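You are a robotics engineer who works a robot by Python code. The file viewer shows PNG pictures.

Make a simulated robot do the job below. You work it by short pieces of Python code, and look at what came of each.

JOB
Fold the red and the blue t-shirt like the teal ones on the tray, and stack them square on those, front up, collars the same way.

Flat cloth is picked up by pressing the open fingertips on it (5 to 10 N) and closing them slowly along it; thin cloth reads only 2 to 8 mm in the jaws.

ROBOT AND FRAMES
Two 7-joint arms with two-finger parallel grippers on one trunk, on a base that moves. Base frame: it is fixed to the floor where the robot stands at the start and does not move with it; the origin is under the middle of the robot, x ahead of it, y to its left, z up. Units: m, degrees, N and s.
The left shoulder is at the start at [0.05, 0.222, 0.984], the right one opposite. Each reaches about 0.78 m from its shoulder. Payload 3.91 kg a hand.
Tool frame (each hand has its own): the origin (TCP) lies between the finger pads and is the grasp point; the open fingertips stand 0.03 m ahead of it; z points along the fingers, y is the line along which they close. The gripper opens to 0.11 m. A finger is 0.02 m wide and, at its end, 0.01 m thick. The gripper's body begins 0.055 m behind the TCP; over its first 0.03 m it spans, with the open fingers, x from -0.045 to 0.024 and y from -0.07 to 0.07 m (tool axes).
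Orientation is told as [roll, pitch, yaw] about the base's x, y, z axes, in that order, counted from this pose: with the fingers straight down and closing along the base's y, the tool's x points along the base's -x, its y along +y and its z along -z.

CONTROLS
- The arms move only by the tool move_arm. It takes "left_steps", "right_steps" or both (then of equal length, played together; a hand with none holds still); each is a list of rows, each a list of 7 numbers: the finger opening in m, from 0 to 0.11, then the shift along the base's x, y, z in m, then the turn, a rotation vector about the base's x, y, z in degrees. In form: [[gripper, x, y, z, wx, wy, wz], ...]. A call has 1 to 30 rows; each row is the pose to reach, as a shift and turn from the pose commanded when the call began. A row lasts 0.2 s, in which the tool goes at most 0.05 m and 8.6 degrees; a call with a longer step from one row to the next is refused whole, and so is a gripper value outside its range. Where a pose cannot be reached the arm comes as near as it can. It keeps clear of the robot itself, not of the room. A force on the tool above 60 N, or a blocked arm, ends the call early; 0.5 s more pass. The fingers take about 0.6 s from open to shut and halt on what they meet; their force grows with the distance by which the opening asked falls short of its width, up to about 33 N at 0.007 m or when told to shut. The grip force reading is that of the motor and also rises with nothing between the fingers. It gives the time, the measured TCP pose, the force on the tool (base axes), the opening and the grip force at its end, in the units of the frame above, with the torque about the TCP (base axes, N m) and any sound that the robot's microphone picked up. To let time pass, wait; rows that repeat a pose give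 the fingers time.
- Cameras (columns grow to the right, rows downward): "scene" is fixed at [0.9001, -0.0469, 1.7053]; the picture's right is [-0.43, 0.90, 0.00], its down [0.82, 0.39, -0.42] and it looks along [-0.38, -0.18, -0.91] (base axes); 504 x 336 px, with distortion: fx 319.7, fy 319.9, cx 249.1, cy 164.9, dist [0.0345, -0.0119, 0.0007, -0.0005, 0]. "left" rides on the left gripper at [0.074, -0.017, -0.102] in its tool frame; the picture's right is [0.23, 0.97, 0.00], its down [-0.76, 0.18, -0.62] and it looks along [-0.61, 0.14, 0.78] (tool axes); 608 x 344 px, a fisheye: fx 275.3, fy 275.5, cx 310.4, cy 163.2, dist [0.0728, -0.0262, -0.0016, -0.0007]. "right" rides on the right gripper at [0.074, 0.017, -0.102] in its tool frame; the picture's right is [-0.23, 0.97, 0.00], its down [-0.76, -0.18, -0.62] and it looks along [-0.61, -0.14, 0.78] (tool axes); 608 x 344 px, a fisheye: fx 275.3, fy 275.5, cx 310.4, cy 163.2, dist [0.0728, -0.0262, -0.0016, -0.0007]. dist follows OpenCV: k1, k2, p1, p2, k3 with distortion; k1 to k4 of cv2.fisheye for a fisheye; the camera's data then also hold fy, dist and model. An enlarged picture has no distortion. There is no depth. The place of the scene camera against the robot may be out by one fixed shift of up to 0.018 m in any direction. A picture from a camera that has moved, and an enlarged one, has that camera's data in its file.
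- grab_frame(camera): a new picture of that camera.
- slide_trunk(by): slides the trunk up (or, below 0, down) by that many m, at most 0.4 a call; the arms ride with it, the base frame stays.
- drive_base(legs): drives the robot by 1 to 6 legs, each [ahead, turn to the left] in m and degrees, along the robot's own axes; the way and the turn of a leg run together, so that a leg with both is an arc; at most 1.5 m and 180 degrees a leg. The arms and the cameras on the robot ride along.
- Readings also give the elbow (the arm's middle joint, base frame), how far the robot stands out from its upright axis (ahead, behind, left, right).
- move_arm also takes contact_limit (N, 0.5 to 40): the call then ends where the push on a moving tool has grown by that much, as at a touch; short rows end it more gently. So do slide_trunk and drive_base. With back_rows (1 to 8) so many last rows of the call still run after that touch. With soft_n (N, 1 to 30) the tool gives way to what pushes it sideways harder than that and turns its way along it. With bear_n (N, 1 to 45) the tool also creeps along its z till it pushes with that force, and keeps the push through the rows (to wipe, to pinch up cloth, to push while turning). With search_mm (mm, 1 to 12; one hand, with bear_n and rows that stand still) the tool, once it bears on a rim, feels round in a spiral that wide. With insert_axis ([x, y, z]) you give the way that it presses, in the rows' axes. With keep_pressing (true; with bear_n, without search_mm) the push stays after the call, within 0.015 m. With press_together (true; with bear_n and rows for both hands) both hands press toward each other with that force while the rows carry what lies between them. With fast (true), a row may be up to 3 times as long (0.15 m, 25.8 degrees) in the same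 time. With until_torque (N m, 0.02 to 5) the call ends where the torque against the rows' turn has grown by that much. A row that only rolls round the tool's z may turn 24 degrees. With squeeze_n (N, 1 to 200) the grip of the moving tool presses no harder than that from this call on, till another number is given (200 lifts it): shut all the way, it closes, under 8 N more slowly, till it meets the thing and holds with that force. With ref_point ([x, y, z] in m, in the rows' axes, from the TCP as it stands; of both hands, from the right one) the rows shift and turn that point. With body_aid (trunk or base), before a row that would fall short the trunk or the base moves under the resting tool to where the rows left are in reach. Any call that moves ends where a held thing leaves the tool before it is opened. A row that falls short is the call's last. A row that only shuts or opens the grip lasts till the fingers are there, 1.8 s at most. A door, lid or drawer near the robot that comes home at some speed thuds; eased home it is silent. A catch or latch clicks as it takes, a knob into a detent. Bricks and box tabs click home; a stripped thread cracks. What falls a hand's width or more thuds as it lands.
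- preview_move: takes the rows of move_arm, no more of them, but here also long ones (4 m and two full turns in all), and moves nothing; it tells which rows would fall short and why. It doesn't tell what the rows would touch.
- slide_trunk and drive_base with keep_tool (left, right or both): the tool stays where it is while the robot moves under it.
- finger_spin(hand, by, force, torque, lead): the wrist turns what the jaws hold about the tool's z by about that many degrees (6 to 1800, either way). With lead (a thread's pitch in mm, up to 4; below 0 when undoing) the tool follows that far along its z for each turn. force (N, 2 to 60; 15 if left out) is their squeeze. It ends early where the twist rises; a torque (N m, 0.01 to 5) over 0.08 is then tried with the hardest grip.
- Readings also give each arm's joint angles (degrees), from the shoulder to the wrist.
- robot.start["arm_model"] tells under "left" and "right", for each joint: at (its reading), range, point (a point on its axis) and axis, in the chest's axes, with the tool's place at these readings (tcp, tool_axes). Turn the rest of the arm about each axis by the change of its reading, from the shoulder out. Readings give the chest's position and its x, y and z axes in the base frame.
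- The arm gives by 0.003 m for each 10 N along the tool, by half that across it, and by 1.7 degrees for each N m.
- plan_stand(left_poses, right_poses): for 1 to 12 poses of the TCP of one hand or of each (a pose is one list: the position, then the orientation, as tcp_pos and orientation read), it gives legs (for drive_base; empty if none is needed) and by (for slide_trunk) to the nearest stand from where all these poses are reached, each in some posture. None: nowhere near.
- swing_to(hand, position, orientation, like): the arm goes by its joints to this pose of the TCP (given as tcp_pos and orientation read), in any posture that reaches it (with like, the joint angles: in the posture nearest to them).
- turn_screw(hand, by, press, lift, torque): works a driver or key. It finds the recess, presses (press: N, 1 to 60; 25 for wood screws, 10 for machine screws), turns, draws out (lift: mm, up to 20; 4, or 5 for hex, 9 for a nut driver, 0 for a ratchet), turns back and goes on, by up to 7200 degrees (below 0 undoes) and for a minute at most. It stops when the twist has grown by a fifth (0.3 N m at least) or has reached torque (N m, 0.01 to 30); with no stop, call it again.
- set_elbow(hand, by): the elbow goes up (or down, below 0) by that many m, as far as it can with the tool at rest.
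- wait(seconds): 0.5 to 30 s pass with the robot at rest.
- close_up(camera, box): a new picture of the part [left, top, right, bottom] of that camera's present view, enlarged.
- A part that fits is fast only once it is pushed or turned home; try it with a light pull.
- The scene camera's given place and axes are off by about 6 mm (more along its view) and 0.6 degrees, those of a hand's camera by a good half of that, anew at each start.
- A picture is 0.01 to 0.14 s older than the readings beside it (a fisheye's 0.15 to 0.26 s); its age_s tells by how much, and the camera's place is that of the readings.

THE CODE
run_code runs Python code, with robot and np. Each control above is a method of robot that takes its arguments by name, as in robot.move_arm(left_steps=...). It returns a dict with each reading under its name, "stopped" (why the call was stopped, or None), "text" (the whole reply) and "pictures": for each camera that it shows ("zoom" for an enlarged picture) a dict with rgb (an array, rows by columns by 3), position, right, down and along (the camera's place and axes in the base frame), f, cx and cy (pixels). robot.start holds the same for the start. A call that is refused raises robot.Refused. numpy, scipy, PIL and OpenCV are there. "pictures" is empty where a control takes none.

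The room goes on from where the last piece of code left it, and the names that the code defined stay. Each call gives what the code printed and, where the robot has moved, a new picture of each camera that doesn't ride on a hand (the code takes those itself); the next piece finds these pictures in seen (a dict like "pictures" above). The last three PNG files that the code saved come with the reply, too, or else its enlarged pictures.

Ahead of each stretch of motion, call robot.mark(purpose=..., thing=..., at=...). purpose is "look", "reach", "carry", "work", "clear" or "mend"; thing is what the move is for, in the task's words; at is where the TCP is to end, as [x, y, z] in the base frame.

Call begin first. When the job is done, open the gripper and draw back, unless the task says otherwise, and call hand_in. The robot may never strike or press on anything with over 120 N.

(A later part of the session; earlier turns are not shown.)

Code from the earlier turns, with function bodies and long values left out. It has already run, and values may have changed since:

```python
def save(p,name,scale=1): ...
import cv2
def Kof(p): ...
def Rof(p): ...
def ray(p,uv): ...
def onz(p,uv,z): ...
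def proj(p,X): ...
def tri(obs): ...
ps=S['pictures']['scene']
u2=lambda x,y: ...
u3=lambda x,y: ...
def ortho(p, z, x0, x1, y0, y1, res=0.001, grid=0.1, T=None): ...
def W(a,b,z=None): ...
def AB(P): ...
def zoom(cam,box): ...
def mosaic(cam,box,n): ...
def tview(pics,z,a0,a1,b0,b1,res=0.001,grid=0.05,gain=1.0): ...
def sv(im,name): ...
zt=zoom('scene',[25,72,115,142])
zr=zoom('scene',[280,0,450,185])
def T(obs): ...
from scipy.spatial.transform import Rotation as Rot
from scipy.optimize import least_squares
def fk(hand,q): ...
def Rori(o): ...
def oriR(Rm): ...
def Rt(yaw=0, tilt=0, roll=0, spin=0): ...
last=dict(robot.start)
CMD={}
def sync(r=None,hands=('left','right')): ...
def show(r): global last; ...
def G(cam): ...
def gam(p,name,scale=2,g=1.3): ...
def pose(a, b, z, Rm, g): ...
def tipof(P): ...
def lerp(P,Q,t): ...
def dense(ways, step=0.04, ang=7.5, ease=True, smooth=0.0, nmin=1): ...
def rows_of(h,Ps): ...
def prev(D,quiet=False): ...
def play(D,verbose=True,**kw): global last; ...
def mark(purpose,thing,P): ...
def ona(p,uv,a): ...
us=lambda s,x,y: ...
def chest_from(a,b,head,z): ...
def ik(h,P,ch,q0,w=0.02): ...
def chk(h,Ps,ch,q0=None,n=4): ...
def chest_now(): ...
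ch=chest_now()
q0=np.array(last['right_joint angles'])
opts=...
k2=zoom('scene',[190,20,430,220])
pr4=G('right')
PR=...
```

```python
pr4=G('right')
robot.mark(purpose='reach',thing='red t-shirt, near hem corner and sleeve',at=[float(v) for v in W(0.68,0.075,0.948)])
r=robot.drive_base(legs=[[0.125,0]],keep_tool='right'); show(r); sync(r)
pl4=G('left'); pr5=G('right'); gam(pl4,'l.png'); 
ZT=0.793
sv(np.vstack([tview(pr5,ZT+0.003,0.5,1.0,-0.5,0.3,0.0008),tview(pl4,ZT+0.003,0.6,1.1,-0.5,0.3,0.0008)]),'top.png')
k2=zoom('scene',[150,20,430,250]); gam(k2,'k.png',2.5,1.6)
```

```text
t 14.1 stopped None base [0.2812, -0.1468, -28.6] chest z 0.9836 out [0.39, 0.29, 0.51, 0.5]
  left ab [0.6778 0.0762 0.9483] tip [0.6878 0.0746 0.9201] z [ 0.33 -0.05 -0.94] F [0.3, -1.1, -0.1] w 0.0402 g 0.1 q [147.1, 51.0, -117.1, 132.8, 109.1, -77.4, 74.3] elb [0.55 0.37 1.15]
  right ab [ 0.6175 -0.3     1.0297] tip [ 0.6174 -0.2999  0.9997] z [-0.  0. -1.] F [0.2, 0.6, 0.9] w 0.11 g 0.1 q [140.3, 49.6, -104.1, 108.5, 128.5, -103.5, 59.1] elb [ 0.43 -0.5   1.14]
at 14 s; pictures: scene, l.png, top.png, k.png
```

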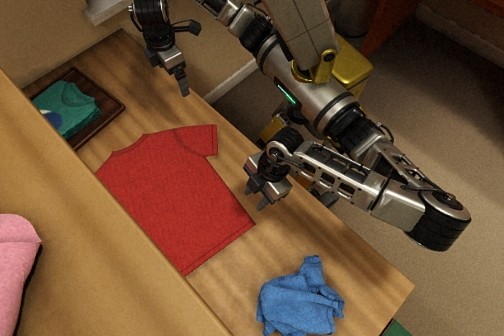

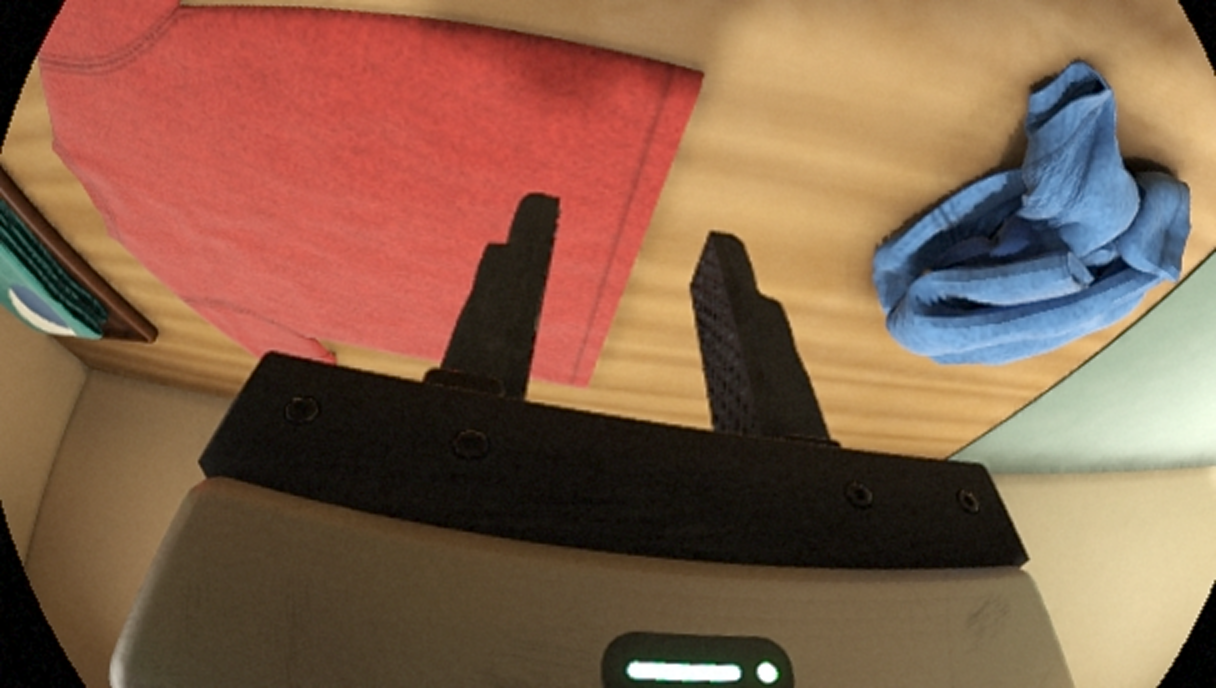

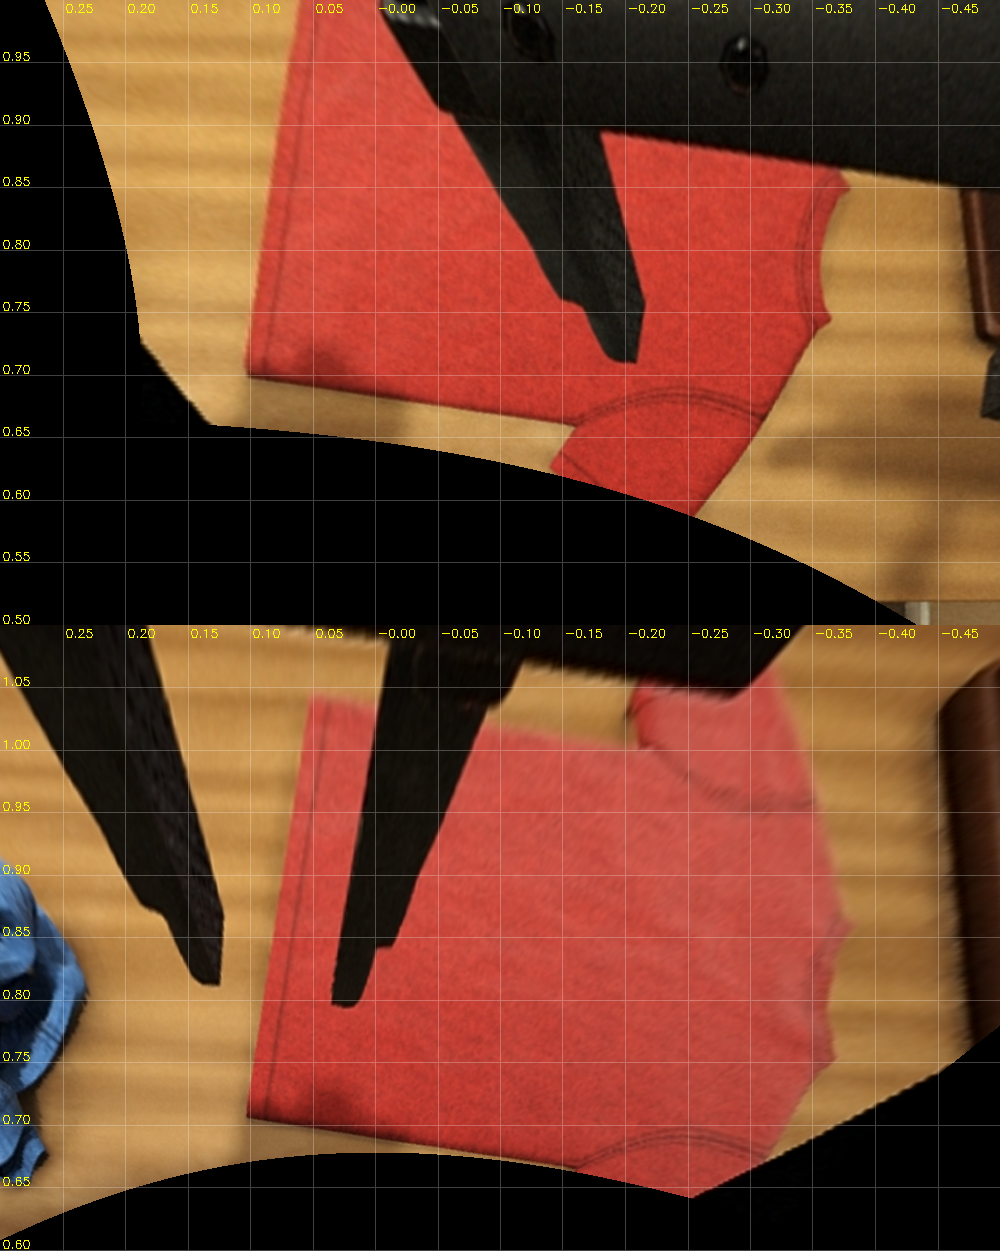

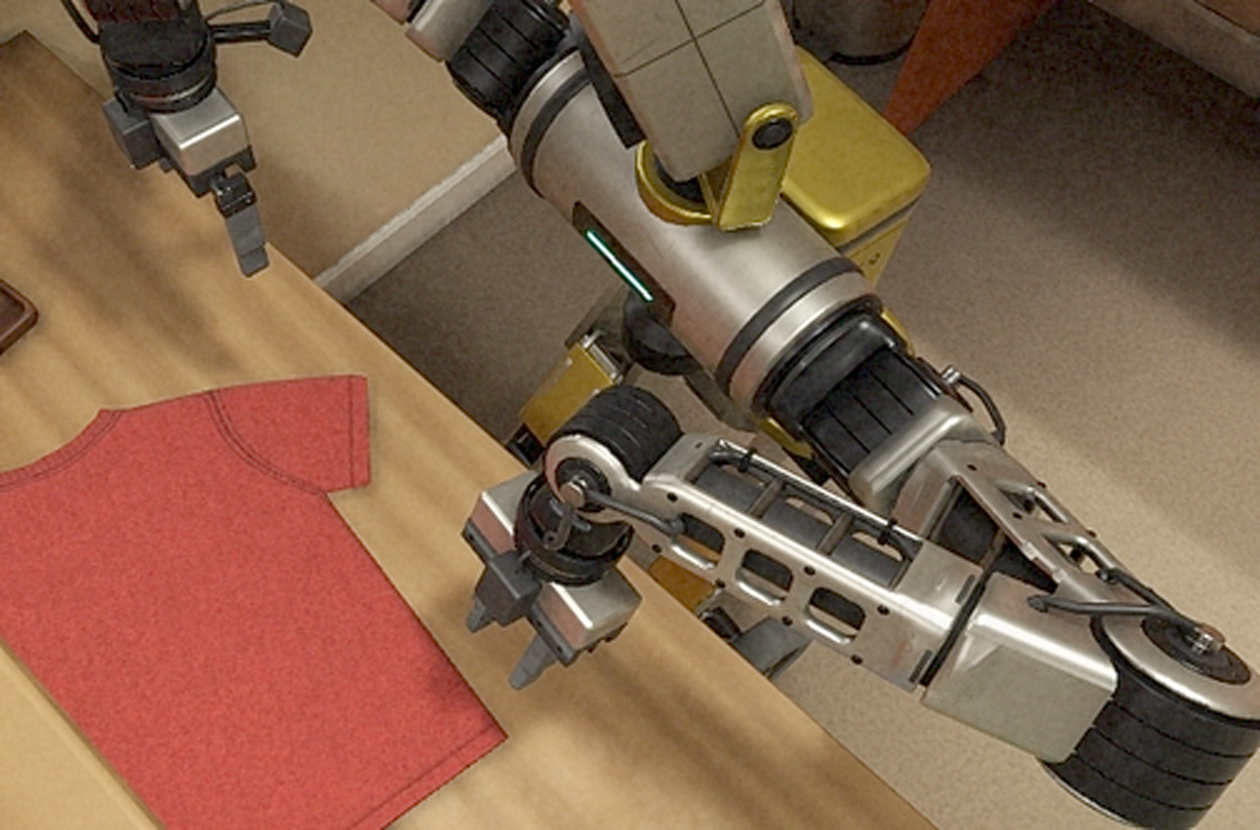

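```python
SO=np.array([0.801,-0.373]); SA=8.8
def S(s,w,O=None,ang=None):
    O=SO if O is None else O; t=np.radians(SA if ang is None else ang)
    return O+s*np.array([np.sin(t),np.cos(t)])+w*np.array([np.cos(t),-np.sin(t)])
def sp(s,w,z,Rm,g): a,b=S(s,w); return pose(a,b,z,Rm,g)
def back(P,d): return (P[0]-d*P[1][:,2],P[1],P[2])
def setg(P,g): return (P[0],P[1],g)
GL=sp(0.423,-0.154,ZT+0.003,Rt(-9,20),0.042); GR=sp(0.128,-0.233,ZT,Rt(-9,0),0.042)
D=dense({'left':[back(GL,0.05),back(GL,0.017)],'right':[back(GR,0.06),back(GR,0.017)]},smooth=0.7); prev(D)
mark('reach','red t-shirt, near hem corner and sleeve',GR)
r=play(D)
D={h:[CMD[h]]*5 for h in ('left','right')}
r=play(D,bear_n=7)
gam(G('left'),'l.png');gam(G('right'),'r.png')
```

```text
7 rows: every row is in reach
t 16.2 stopped None base [0.2813, -0.1468, -28.6] chest z 0.9839 out [0.38, 0.29, 0.51, 0.46]
  left ab [0.6977 0.0711 0.8399] tip [0.7077 0.0694 0.8117] z [ 0.34 -0.05 -0.94] F [0.3, -0.9, -0.6] w 0.0429 g 0.1 q [129.7, 49.2, -124.2, 136.9, 85.0, -67.7, 85.0] elb [0.6  0.35 1.11]
  right ab [ 0.5901 -0.2105  0.8395] tip [ 0.5902 -0.2106  0.8095] z [ 0. -0. -1.] F [-0.9, 0.8, 0.0] w 0.0421 g 0.1 q [124.4, 38.5, -114.7, 132.6, 108.8, -71.6, 84.8] elb [ 0.51 -0.47  1.12]
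["left joints allow a turn about the tool's z of: [250.0, -80.0]", "right joints allow a turn about the tool's z of: [110.0, -260.0]"]
t 17.5 stopped None base [0.2812, -0.1468, -28.6] chest z 0.9841 out [0.39, 0.29, 0.5, 0.46]
  left ab [0.7015 0.0705 0.8329] tip [0.7117 0.0689 0.8047] z [ 0.34 -0.05 -0.94] F [-0.8, -0.4, 6.0] w 0.0402 g 0.2 q [128.3, 48.8, -124.8, 136.2, 83.2, -67.1, 85.4] elb [0.6  0.35 1.1 ]
  right ab [ 0.5903 -0.2104  0.8324] tip [ 0.5904 -0.2105  0.8024] z [ 0. -0. -1.] F [-1.6, -0.7, 6.8] w 0.0417 g 0.0 q [123.4, 38.3, -115.4, 132.8, 107.2, -70.8, 85.4] elb [ 0.51 -0.47  1.11]
["left joints allow a turn about the tool's z of: [260.0, -80.0]", "right joints allow a turn about the tool's z of: [110.0, -260.0]"]
at 18 s; pictures: scene, l.png, r.png
```

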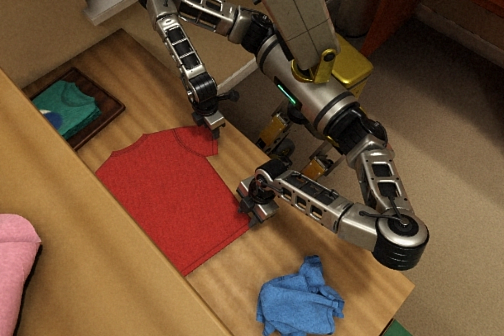

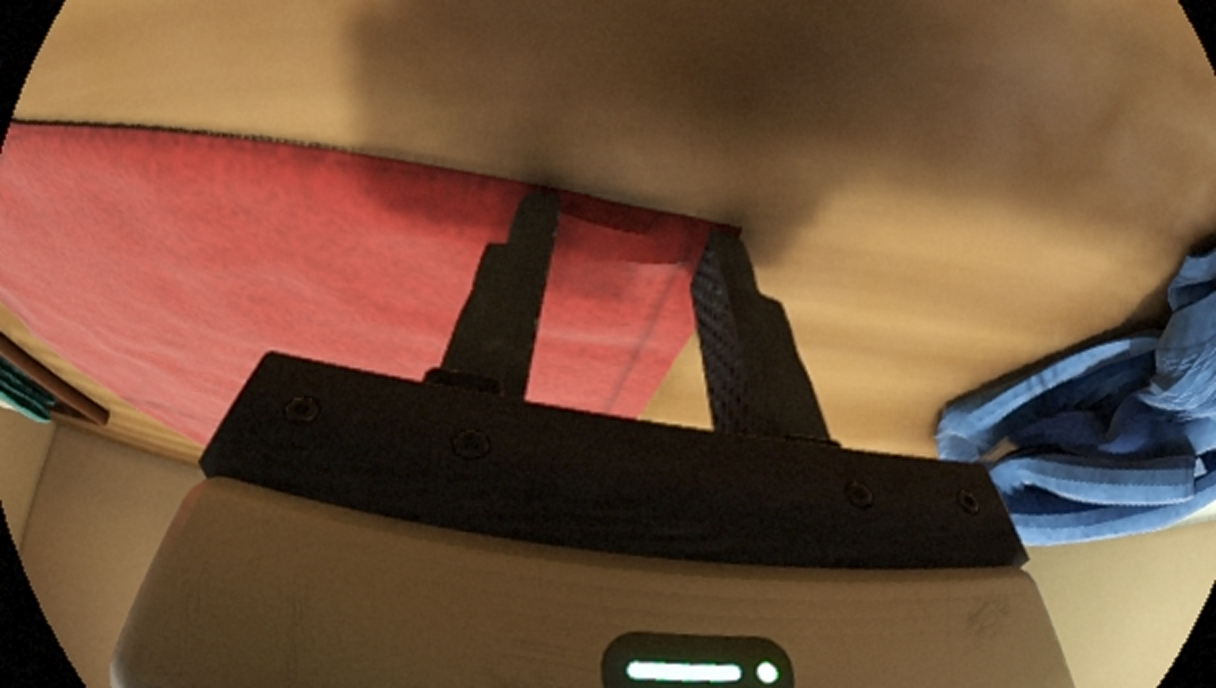

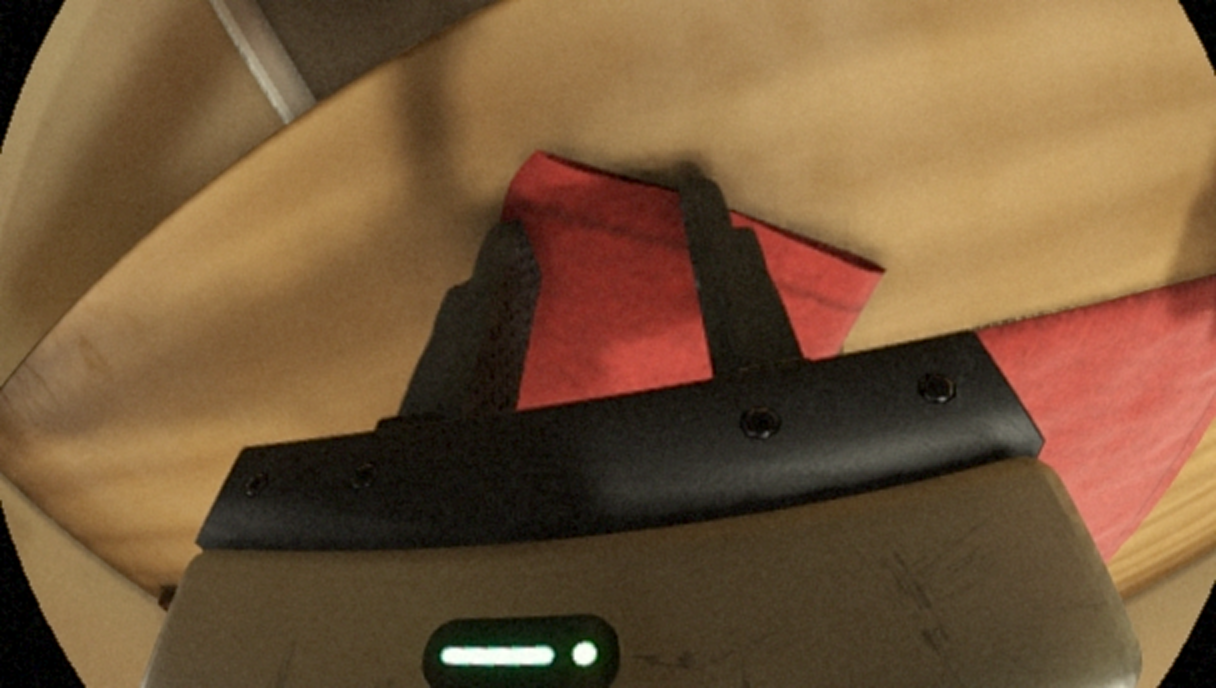

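```python
ZT=0.800
sync(last)
def pinch(hs,g0,n=8,bear=7,pre=0,shift=None,**kw):
    D={}
    for h in hs:
        C=CMD[h]; gs=[g0]*pre+list(np.linspace(g0,0,n+1)[1:])+[0]
        sh=np.zeros(3) if not shift or h not in shift else np.array(shift[h])
        D[h]=[(C[0]+sh*(1-g/g0),C[1],g) for g in gs]
    r=play(D,bear_n=bear,**kw); sync(r,hs); return r
mark('reach','red t-shirt, pinch near hem corner and sleeve',CMD['right'])
r=pinch(['left','right'],0.042)
gam(G('left'),'l.png');gam(G('right'),'r.png')
```

```text
t 25.7 stopped None base [0.2813, -0.1468, -28.6] chest z 0.9839 out [0.39, 0.29, 0.5, 0.46]
  left ab [0.702  0.07   0.8329] tip [0.7123 0.0683 0.8048] z [ 0.34 -0.05 -0.94] F [-1.0, -0.4, 8.8] w 0.0055 g 5.6 q [127.9, 48.8, -124.4, 136.3, 82.8, -67.3, 85.3] elb [0.6  0.35 1.1 ]
  right ab [ 0.5902 -0.2101  0.8324] tip [ 0.5903 -0.2102  0.8024] z [ 0. -0. -1.] F [-1.2, 0.9, 5.9] w 0.0051 g 3.8 q [123.2, 38.3, -115.2, 132.8, 107.2, -71.0, 85.6] elb [ 0.51 -0.47  1.11]
["left joints allow a turn about the tool's z of: [260.0, -80.0]", "right joints allow a turn about the tool's z of: [110.0, -260.0]"]
at 26 s; pictures: scene, l.png, r.png
```

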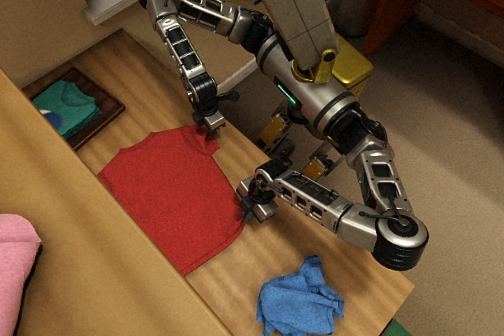

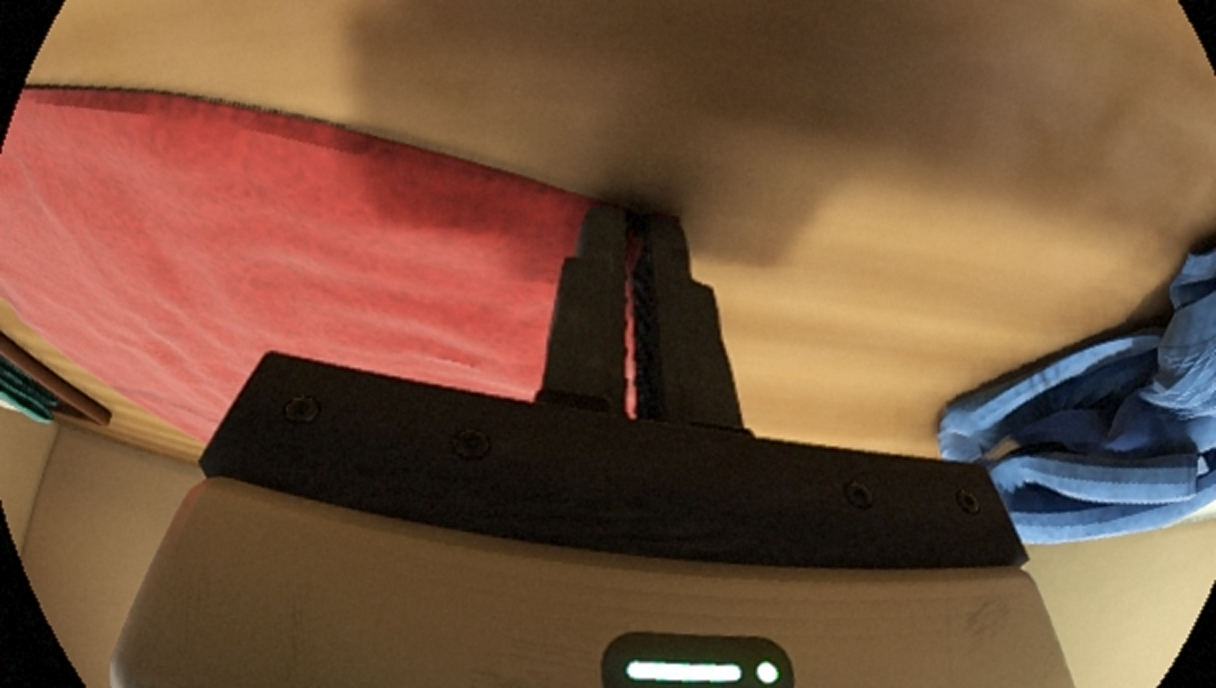

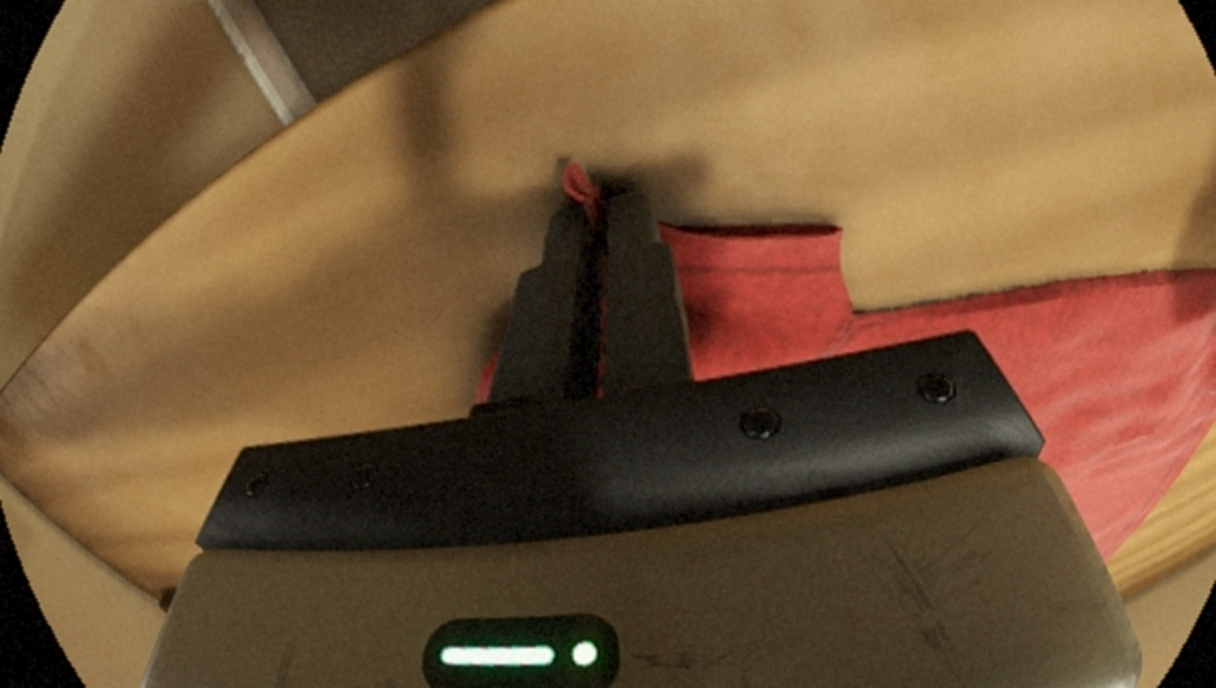

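```python
obs=[(ps,u3(650,374),W(0.561,-0.221,0.803)),(ps,u3(654,463),W(0.629,-0.139,0.803)),(ps,u3(619,471),W(0.663,-0.160,0.803)),(ps,u3(767,673),W(0.702,0.103,0.803)),
(ps,u3(431,401),W(0.747,-0.365,0.803)),(ps,u3(337,455),W(0.855,-0.381,0.803)),(ps,u3(365,85),W(0.52,-0.781,0.80)),
(zt,us(2.5,912,302),W(0.786,-0.561,0.835)),(zt,us(2.5,680,126),W(0.799,-0.662,0.835)),
(zr,us(2.5,675,565),np.array([0.4026,0.0337,1.0238])),(zr,us(2.5,459,485),np.array([0.4026,-0.0863,1.0238])),(zr,us(2.5,336,194),np.array([0.2967,-0.2135,1.0868])),(zr,us(2.5,137,127),np.array([0.2967,-0.3335,1.0868]))]
def corr(p,x):
    q=dict(p); Rm=Rot.from_rotvec(x[3:]).as_matrix()
    q['position']=np.array(p['position'])+x[:3]
    for k in ('right','down','along'): q[k]=Rm@np.array(p[k])
    return q
def f(x):
    o=[]
    for p,uv,X in obs:
        q=corr(p,x); v=ray(q,uv)[0]; d=X-q['position']; o+=list((d-v*(d@v))/0.002)
    return np.r_[o,x[:3]/0.015,x[3:]/0.012]
s=least_squares(f,np.zeros(6)); SX=s.x; print(SX[:3].round(4),np.degrees(SX[3:]).round(2),(np.linalg.norm(s.fun[:-6].reshape(-1,3),axis=1)*2).round(1))
def sc(p): return corr(p,SX)
def top(a0=0.48,a1=0.96,b0=-0.45,b1=0.25,z=0.804,res=0.0006,name='top.png',n=2,gain=1.2,over=None):
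    P=np.array([W(a,b,z) for a in (a0,a1) for b in (b0,b1)]); uv=proj(sc(ps),P)
    box=[max(0,uv[:,0].min()),max(0,uv[:,1].min()),min(503,uv[:,0].max()),min(335,uv[:,1].max())]
    pics=[sc(G('scene'))]+[sc(p) for p in mosaic('scene',box,n)]
    im=tview(pics,z,a0,a1,b0,b1,res,gain=gain)
    if over is not None:
        for line in over:
            pts=np.array([[(b1-p[1])/res,(a1-p[0])/res] for p in line]).astype(np.int32); cv2.polylines(im,[pts],False,(0,255,0),1)
    sv(im,name); return pics
_=top(over=[[S(0,-0.09),S(0.456,-0.09),S(0.456,0.09),S(0,0.09),S(0,-0.09)]])
r=robot.grab_frame(camera='scene'); print({k:v for k,v in r.items() if k not in('pictures',)})
```

```text
[-0.0034 -0.0158 -0.0005] [ 0.11 -0.88  0.05] [1.1 1.1 1.8 4.7 1.8 1.5 7.6 4.  5.9 3.8 0.6 1.5 1.5]
{'stopped': None, 'text': 'taken', 'taken': ''}
at 26 s; pictures: top.png
```

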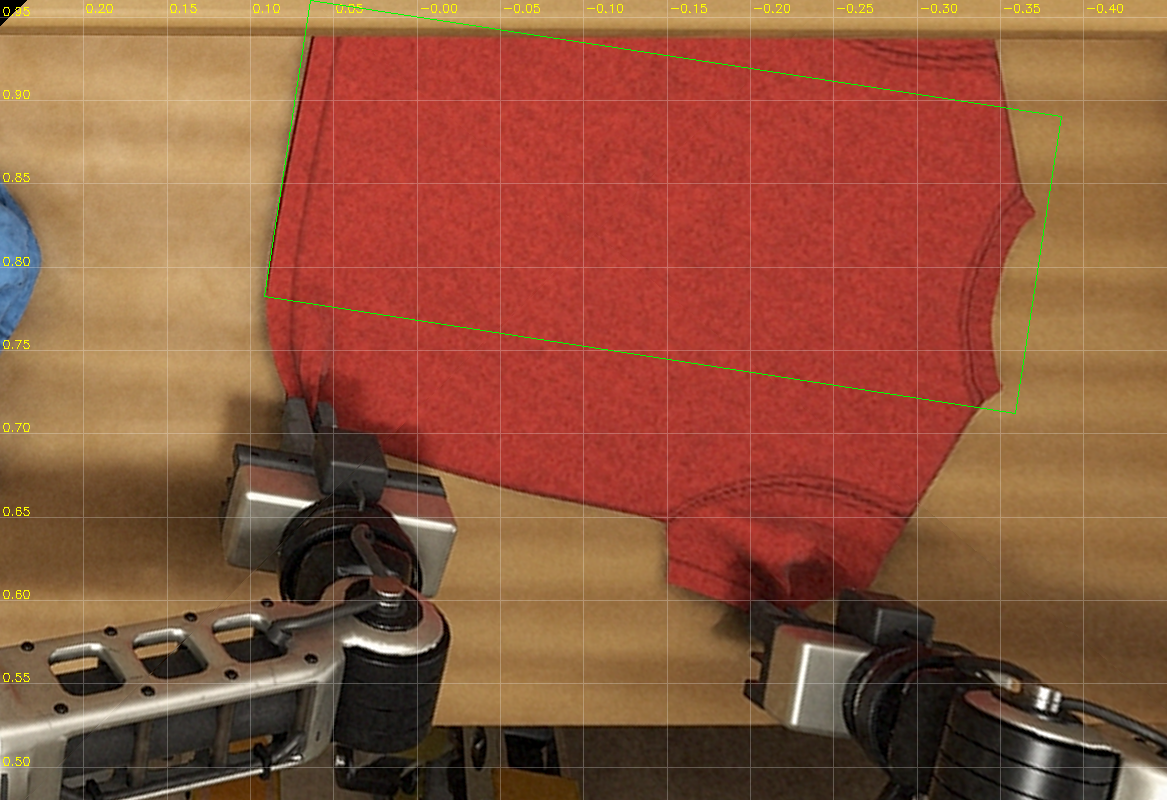

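```python
SO=np.array([0.7805,-0.361]); SA=10.5
def SW(p):
    t=np.radians(SA); d=np.array(p[:2])-SO
    return np.array([d@[np.sin(t),np.cos(t)],d@[np.cos(t),-np.sin(t)]])
print(SW(tipof(CMD['left'])),SW(tipof(CMD['right'])))
def arc(h,s1,w1,z1,H,R1,ts):
    P0=CMD[h]; t0=tipof(P0); s0,w0=SW(t0); out=[]
    for t in ts:
        k=(1-np.cos(np.pi*t))/2; Rm=lerp(P0,(P0[0],R1,0),t)[1]
        out.append(sp(s0+(s1-s0)*k,w0+(w1-w0)*k,t0[2]+(z1-t0[2])*k+H*np.sin(np.pi*t),Rm,0))
    return out
ts=np.linspace(0,1,13)[1:]
AL=arc('left',0.412,-0.04,ZT+0.018,0.042,Rt(-9,-15),ts); AR=arc('right',0.116,0.035,ZT+0.02,0.095,Rt(-9,-5),ts)
prev({'left':AL,'right':AR})
mark('work','red t-shirt, fold near side in',AR[-1])
r=play({'left':AL[:8],'right':AR[:8]})
_=top(over=[[S(0,-0.09),S(0.456,-0.09),S(0.456,0.09),S(0,0.09),S(0,-0.09)]])
gam(G('left'),'l.png');gam(G('right'),'r.png')
```

```text
[ 0.40971608 -0.14532792] [ 0.11361882 -0.21449217]
12 rows: every row is in reach
t 27.8 stopped None base [0.2812, -0.1468, -28.6] chest z 0.9841 out [0.55, 0.29, 0.46, 0.4]
  left ab [0.7914 0.0552 0.8771] tip [0.7895 0.0554 0.8472] z [-0.06  0.   -1.  ] F [-0.4, -1.5, 0.4] w 0.0051 g 4.8 q [120.1, 36.2, -116.5, 94.2, 116.6, -83.3, 50.4] elb [0.64 0.29 1.1 ]
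  right ab [ 0.776  -0.2437  0.9253] tip [ 0.7742 -0.2433  0.8954] z [-0.06  0.01 -1.  ] F [-2.5, 2.1, 0.1] w 0.0051 g 3.8 q [118.0, 25.2, -108.7, 78.9, 118.5, -91.6, 49.0] elb [ 0.56 -0.42  1.11]
["left joints allow a turn about the tool's z of: [220.0, -130.0]", "right joints allow a turn about the tool's z of: [140.0, -220.0]"]
at 29 s; pictures: scene, top.png, l.png, r.png
```

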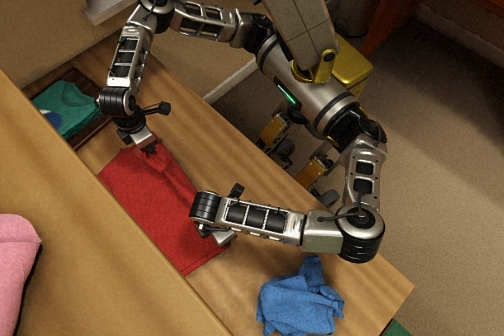

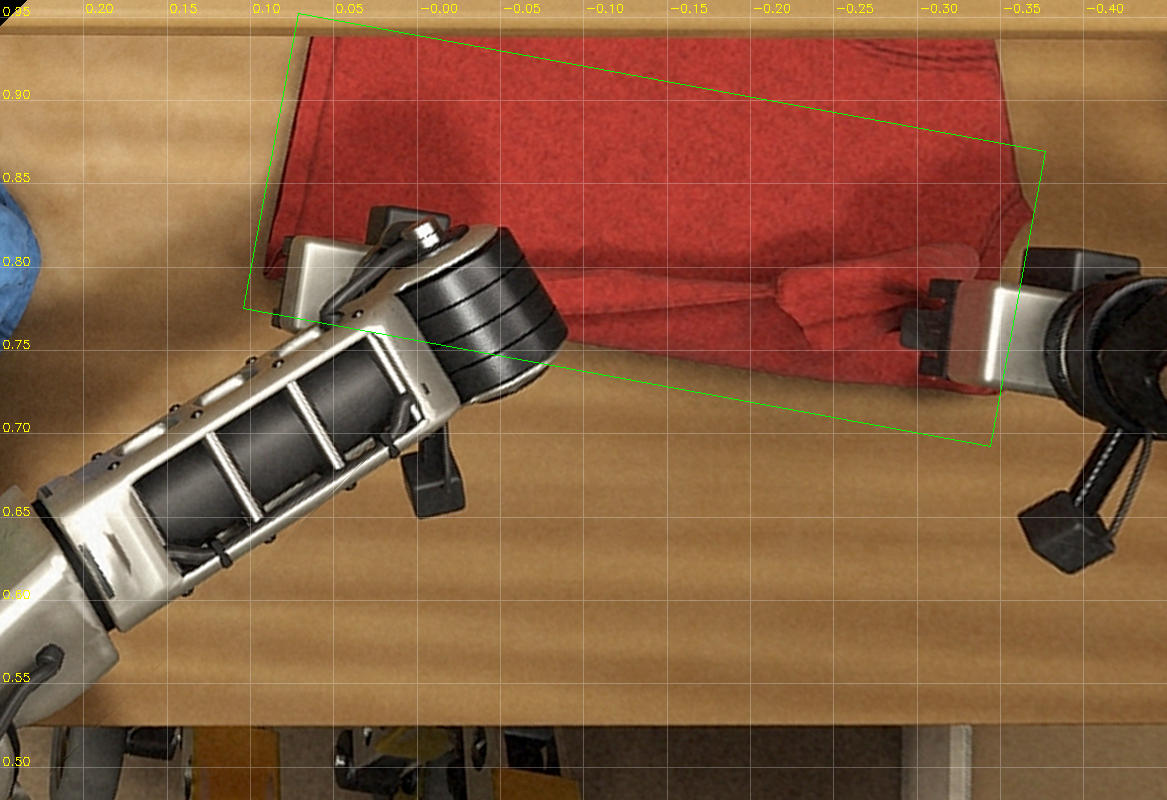

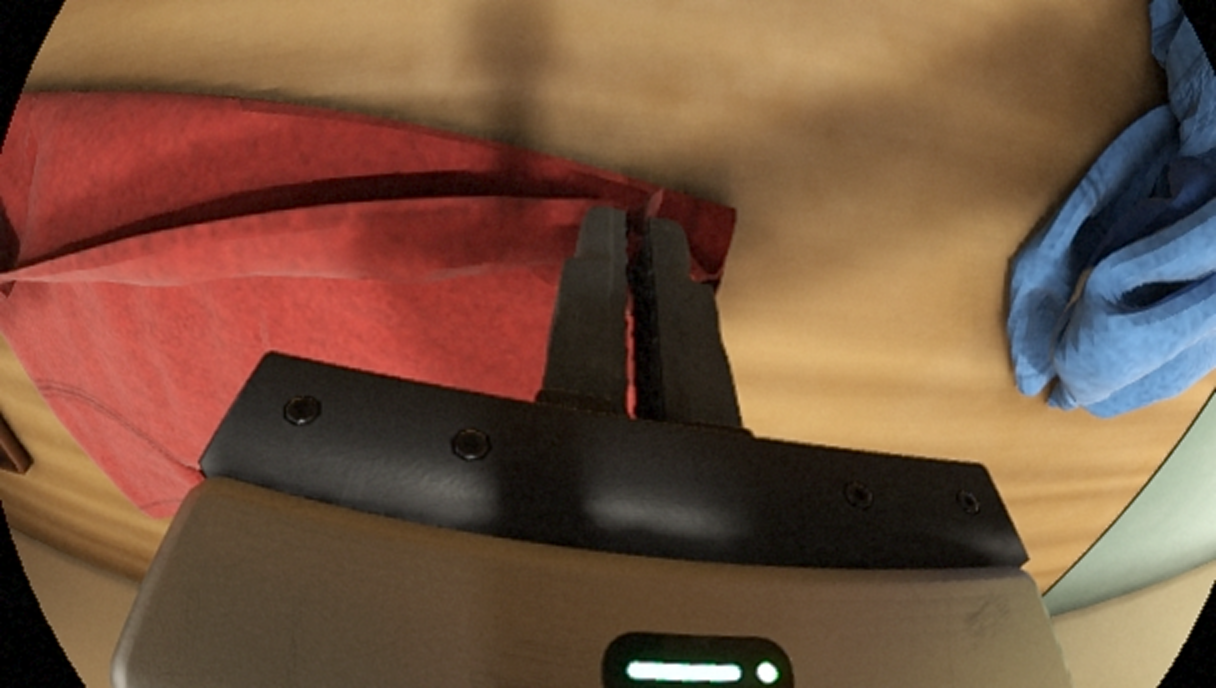

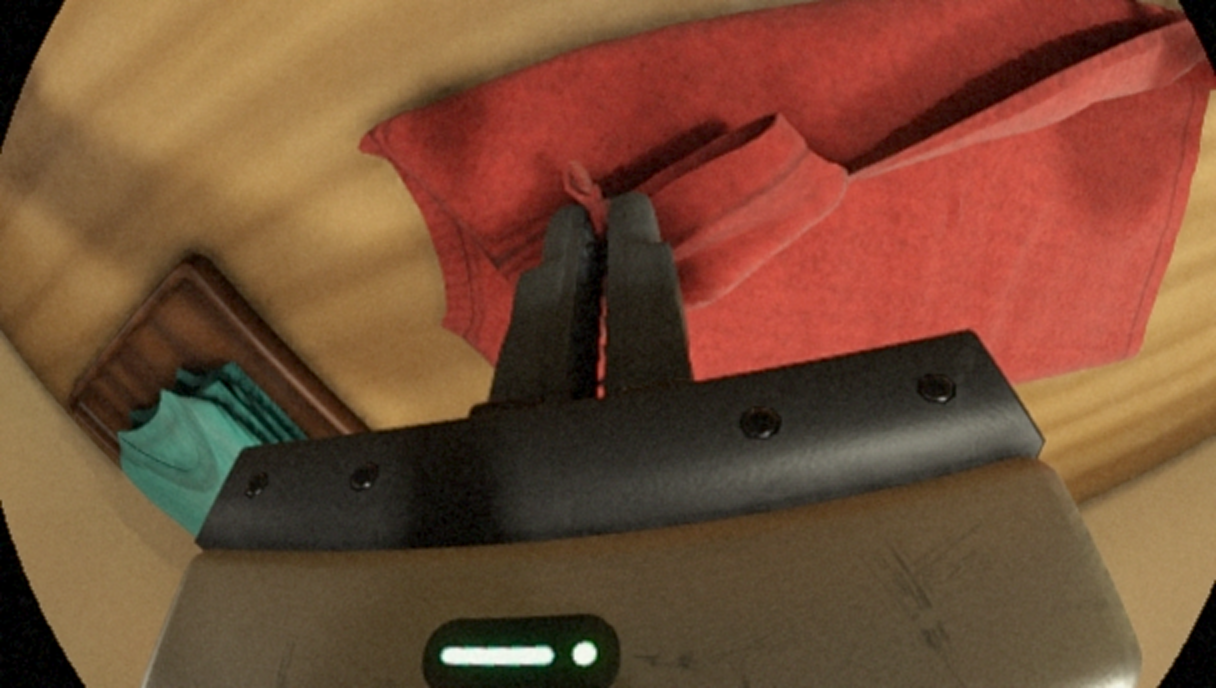

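```python
EL=sp(0.412,-0.042,ZT+0.022,Rt(-9,-28),0); ER=sp(0.116,0.03,ZT+0.024,Rt(-9,-10),0)
ML=lerp(CMD['left'],EL,0.5); MR=sp(0.116,0.005,ZT+0.06,Rt(-9,-8),0)
D=dense({'left':[ML,EL],'right':[MR,ER]},step=0.03,ang=6); p=prev(D)
if 'every row' in p['text']:
    r=play(D)
    _=top(over=[[S(0,-0.09),S(0.456,-0.09),S(0.456,0.09),S(0,0.09),S(0,-0.09)]])
    gam(G('left'),'l.png');gam(G('right'),'r.png')
```

```text
6 rows: every row is in reach
t 30.2 stopped None base [0.2812, -0.1468, -28.6] chest z 0.9832 out [0.64, 0.29, 0.38, 0.35]
  left ab [0.8282 0.0501 0.8455] tip [0.8142 0.0522 0.8191] z [-0.47  0.07 -0.88] F [0.2, -2.5, 1.0] w 0.0051 g 5.0 q [105.4, 19.7, -117.0, 56.1, 129.3, -105.0, 32.3] elb [0.69 0.21 1.05]
  right ab [ 0.8359 -0.2534  0.8505] tip [ 0.8307 -0.2525  0.821 ] z [-0.17  0.03 -0.98] F [-3.2, 1.2, 2.0] w 0.0051 g 3.9 q [105.2, 13.8, -111.5, 52.6, 118.4, -93.5, 34.9] elb [ 0.6  -0.37  1.05]
["left joints allow a turn about the tool's z of: [210.0, -150.0]", "right joints allow a turn about the tool's z of: [140.0, -210.0]"]
at 30 s; pictures: scene, top.png, l.png, r.png
```

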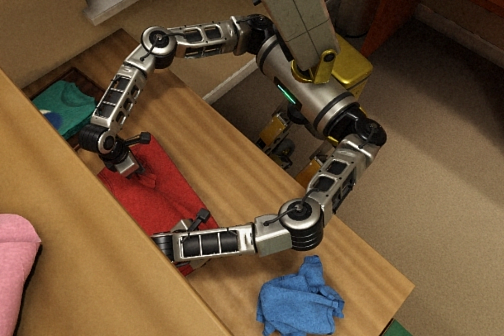

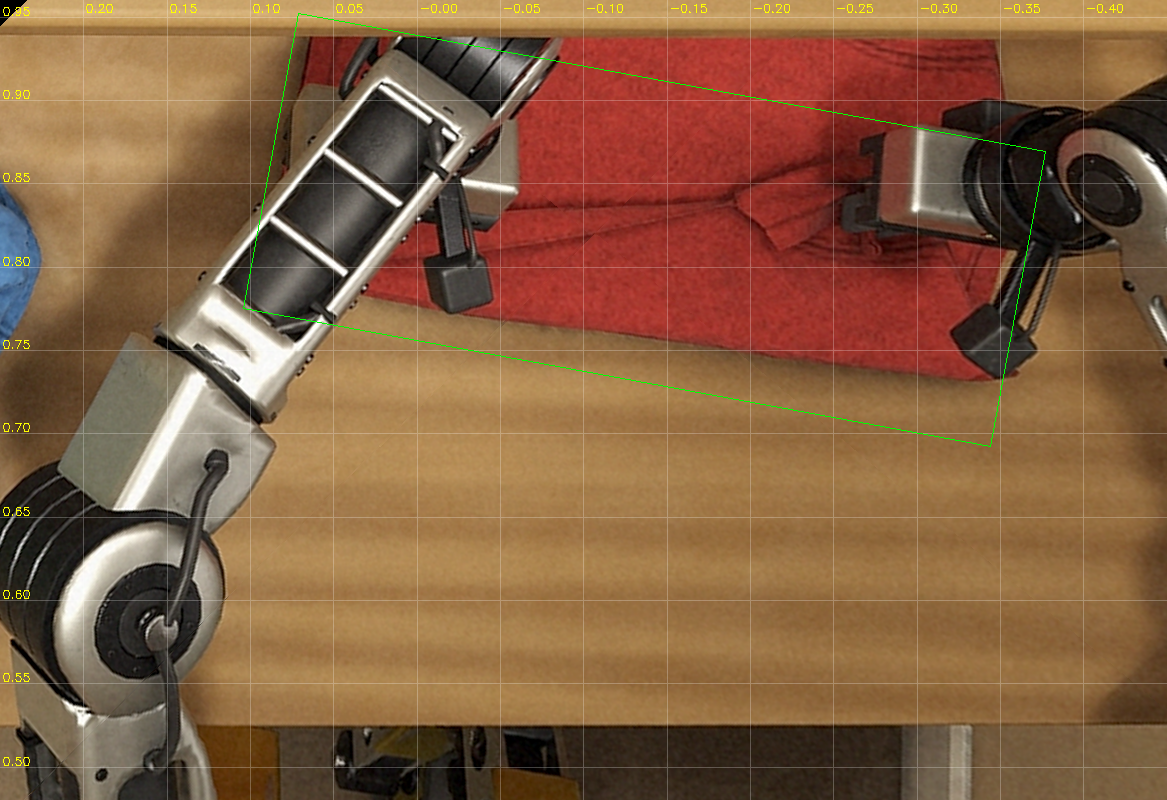

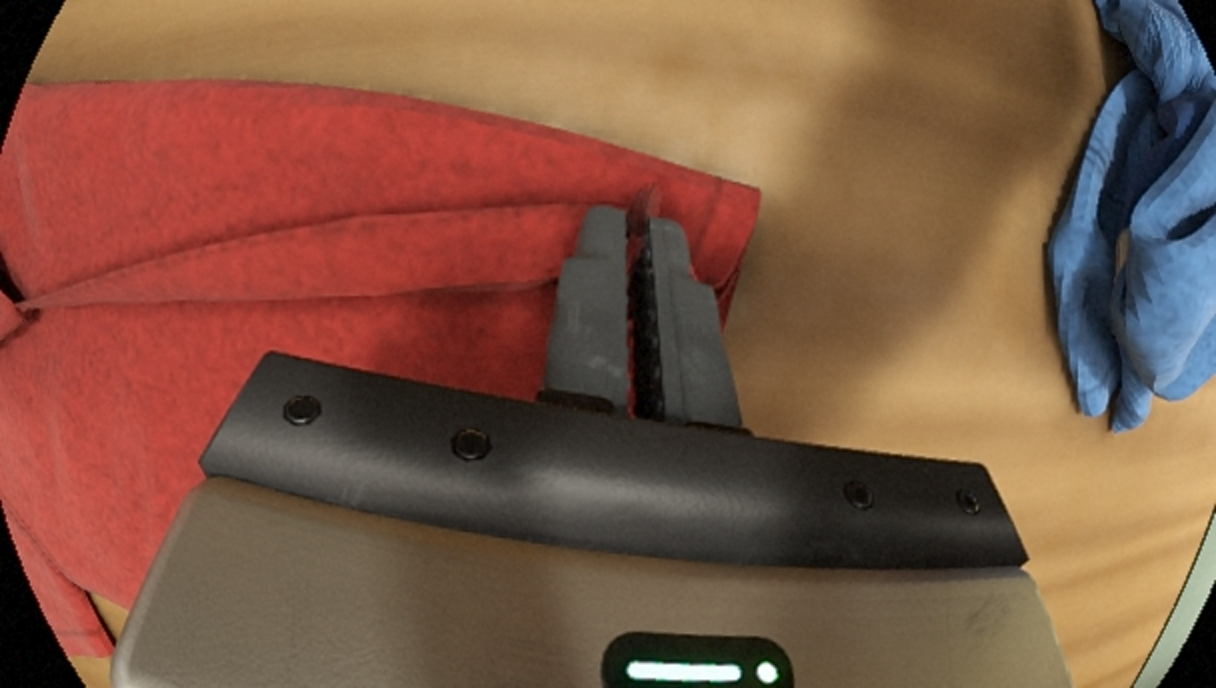

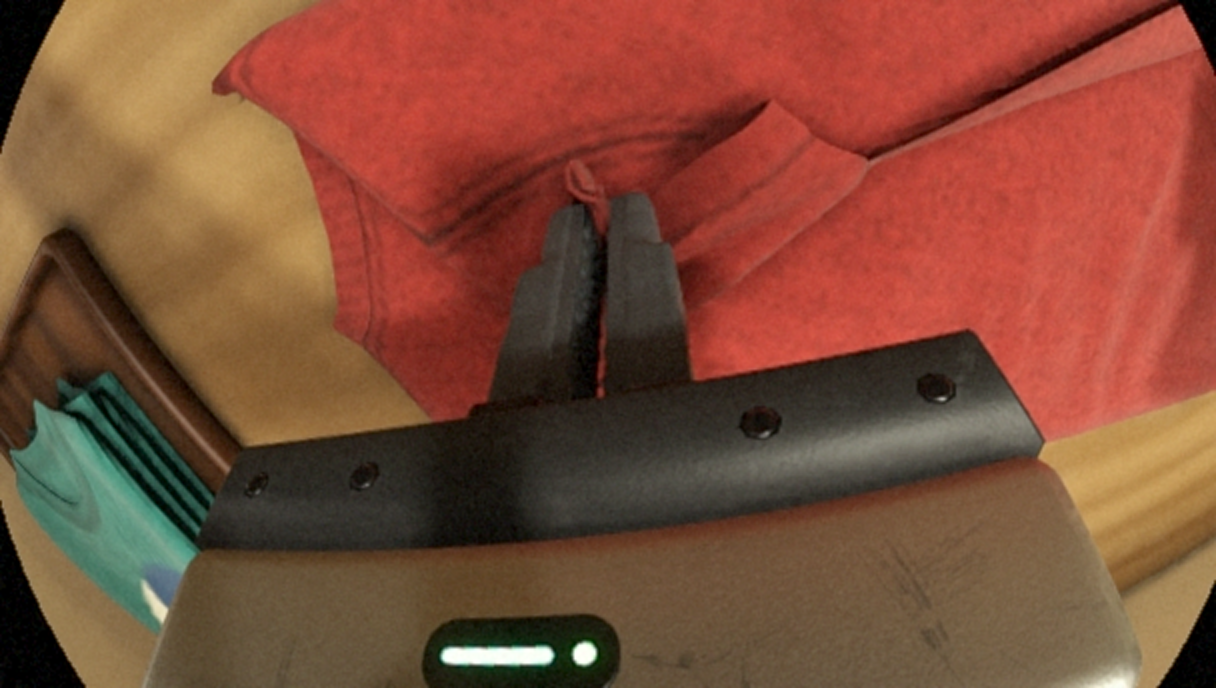

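```python
EL=sp(0.410,-0.066,ZT+0.024,Rt(-9,-36),0); ER=sp(0.106,-0.022,ZT+0.026,Rt(-9,-24),0)
ML=sp(0.411,-0.060,ZT+0.03,Rt(-9,-32),0); MR=sp(0.11,-0.008,ZT+0.045,Rt(-9,-17),0)
D=dense({'left':[ML,EL],'right':[MR,ER]},step=0.02,ang=5); p=prev(D)
if 'every row' in p['text']:
    mark('mend','red t-shirt, near fold line',ER)
    r=play(D)
    _=top(over=[[S(0,-0.09),S(0.456,-0.09),S(0.456,0.09),S(0,0.09),S(0,-0.09)]])
    gam(G('left'),'l.png');gam(G('right'),'r.png')
```

```text
5 rows: every row is in reach
t 31.5 stopped None base [0.2813, -0.1468, -28.6] chest z 0.9839 out [0.64, 0.29, 0.38, 0.36]
  left ab [0.8074 0.0513 0.8449] tip [0.7899 0.0541 0.8207] z [-0.58  0.09 -0.81] F [-0.4, -0.2, -0.4] w 0.0051 g 4.8 q [103.4, 19.4, -116.5, 55.7, 132.4, -110.6, 33.4] elb [0.69 0.2  1.04]
  right ab [ 0.7904 -0.2547  0.851 ] tip [ 0.7784 -0.2528  0.8236] z [-0.4   0.06 -0.91] F [-1.4, -0.6, 1.5] w 0.0051 g 4.1 q [104.0, 15.3, -111.6, 54.1, 125.2, -103.7, 35.9] elb [ 0.6  -0.38  1.05]
["left joints allow a turn about the tool's z of: [210.0, -150.0]", "right joints allow a turn about the tool's z of: [150.0, -210.0]"]
at 32 s; pictures: scene, top.png, l.png, r.png
```

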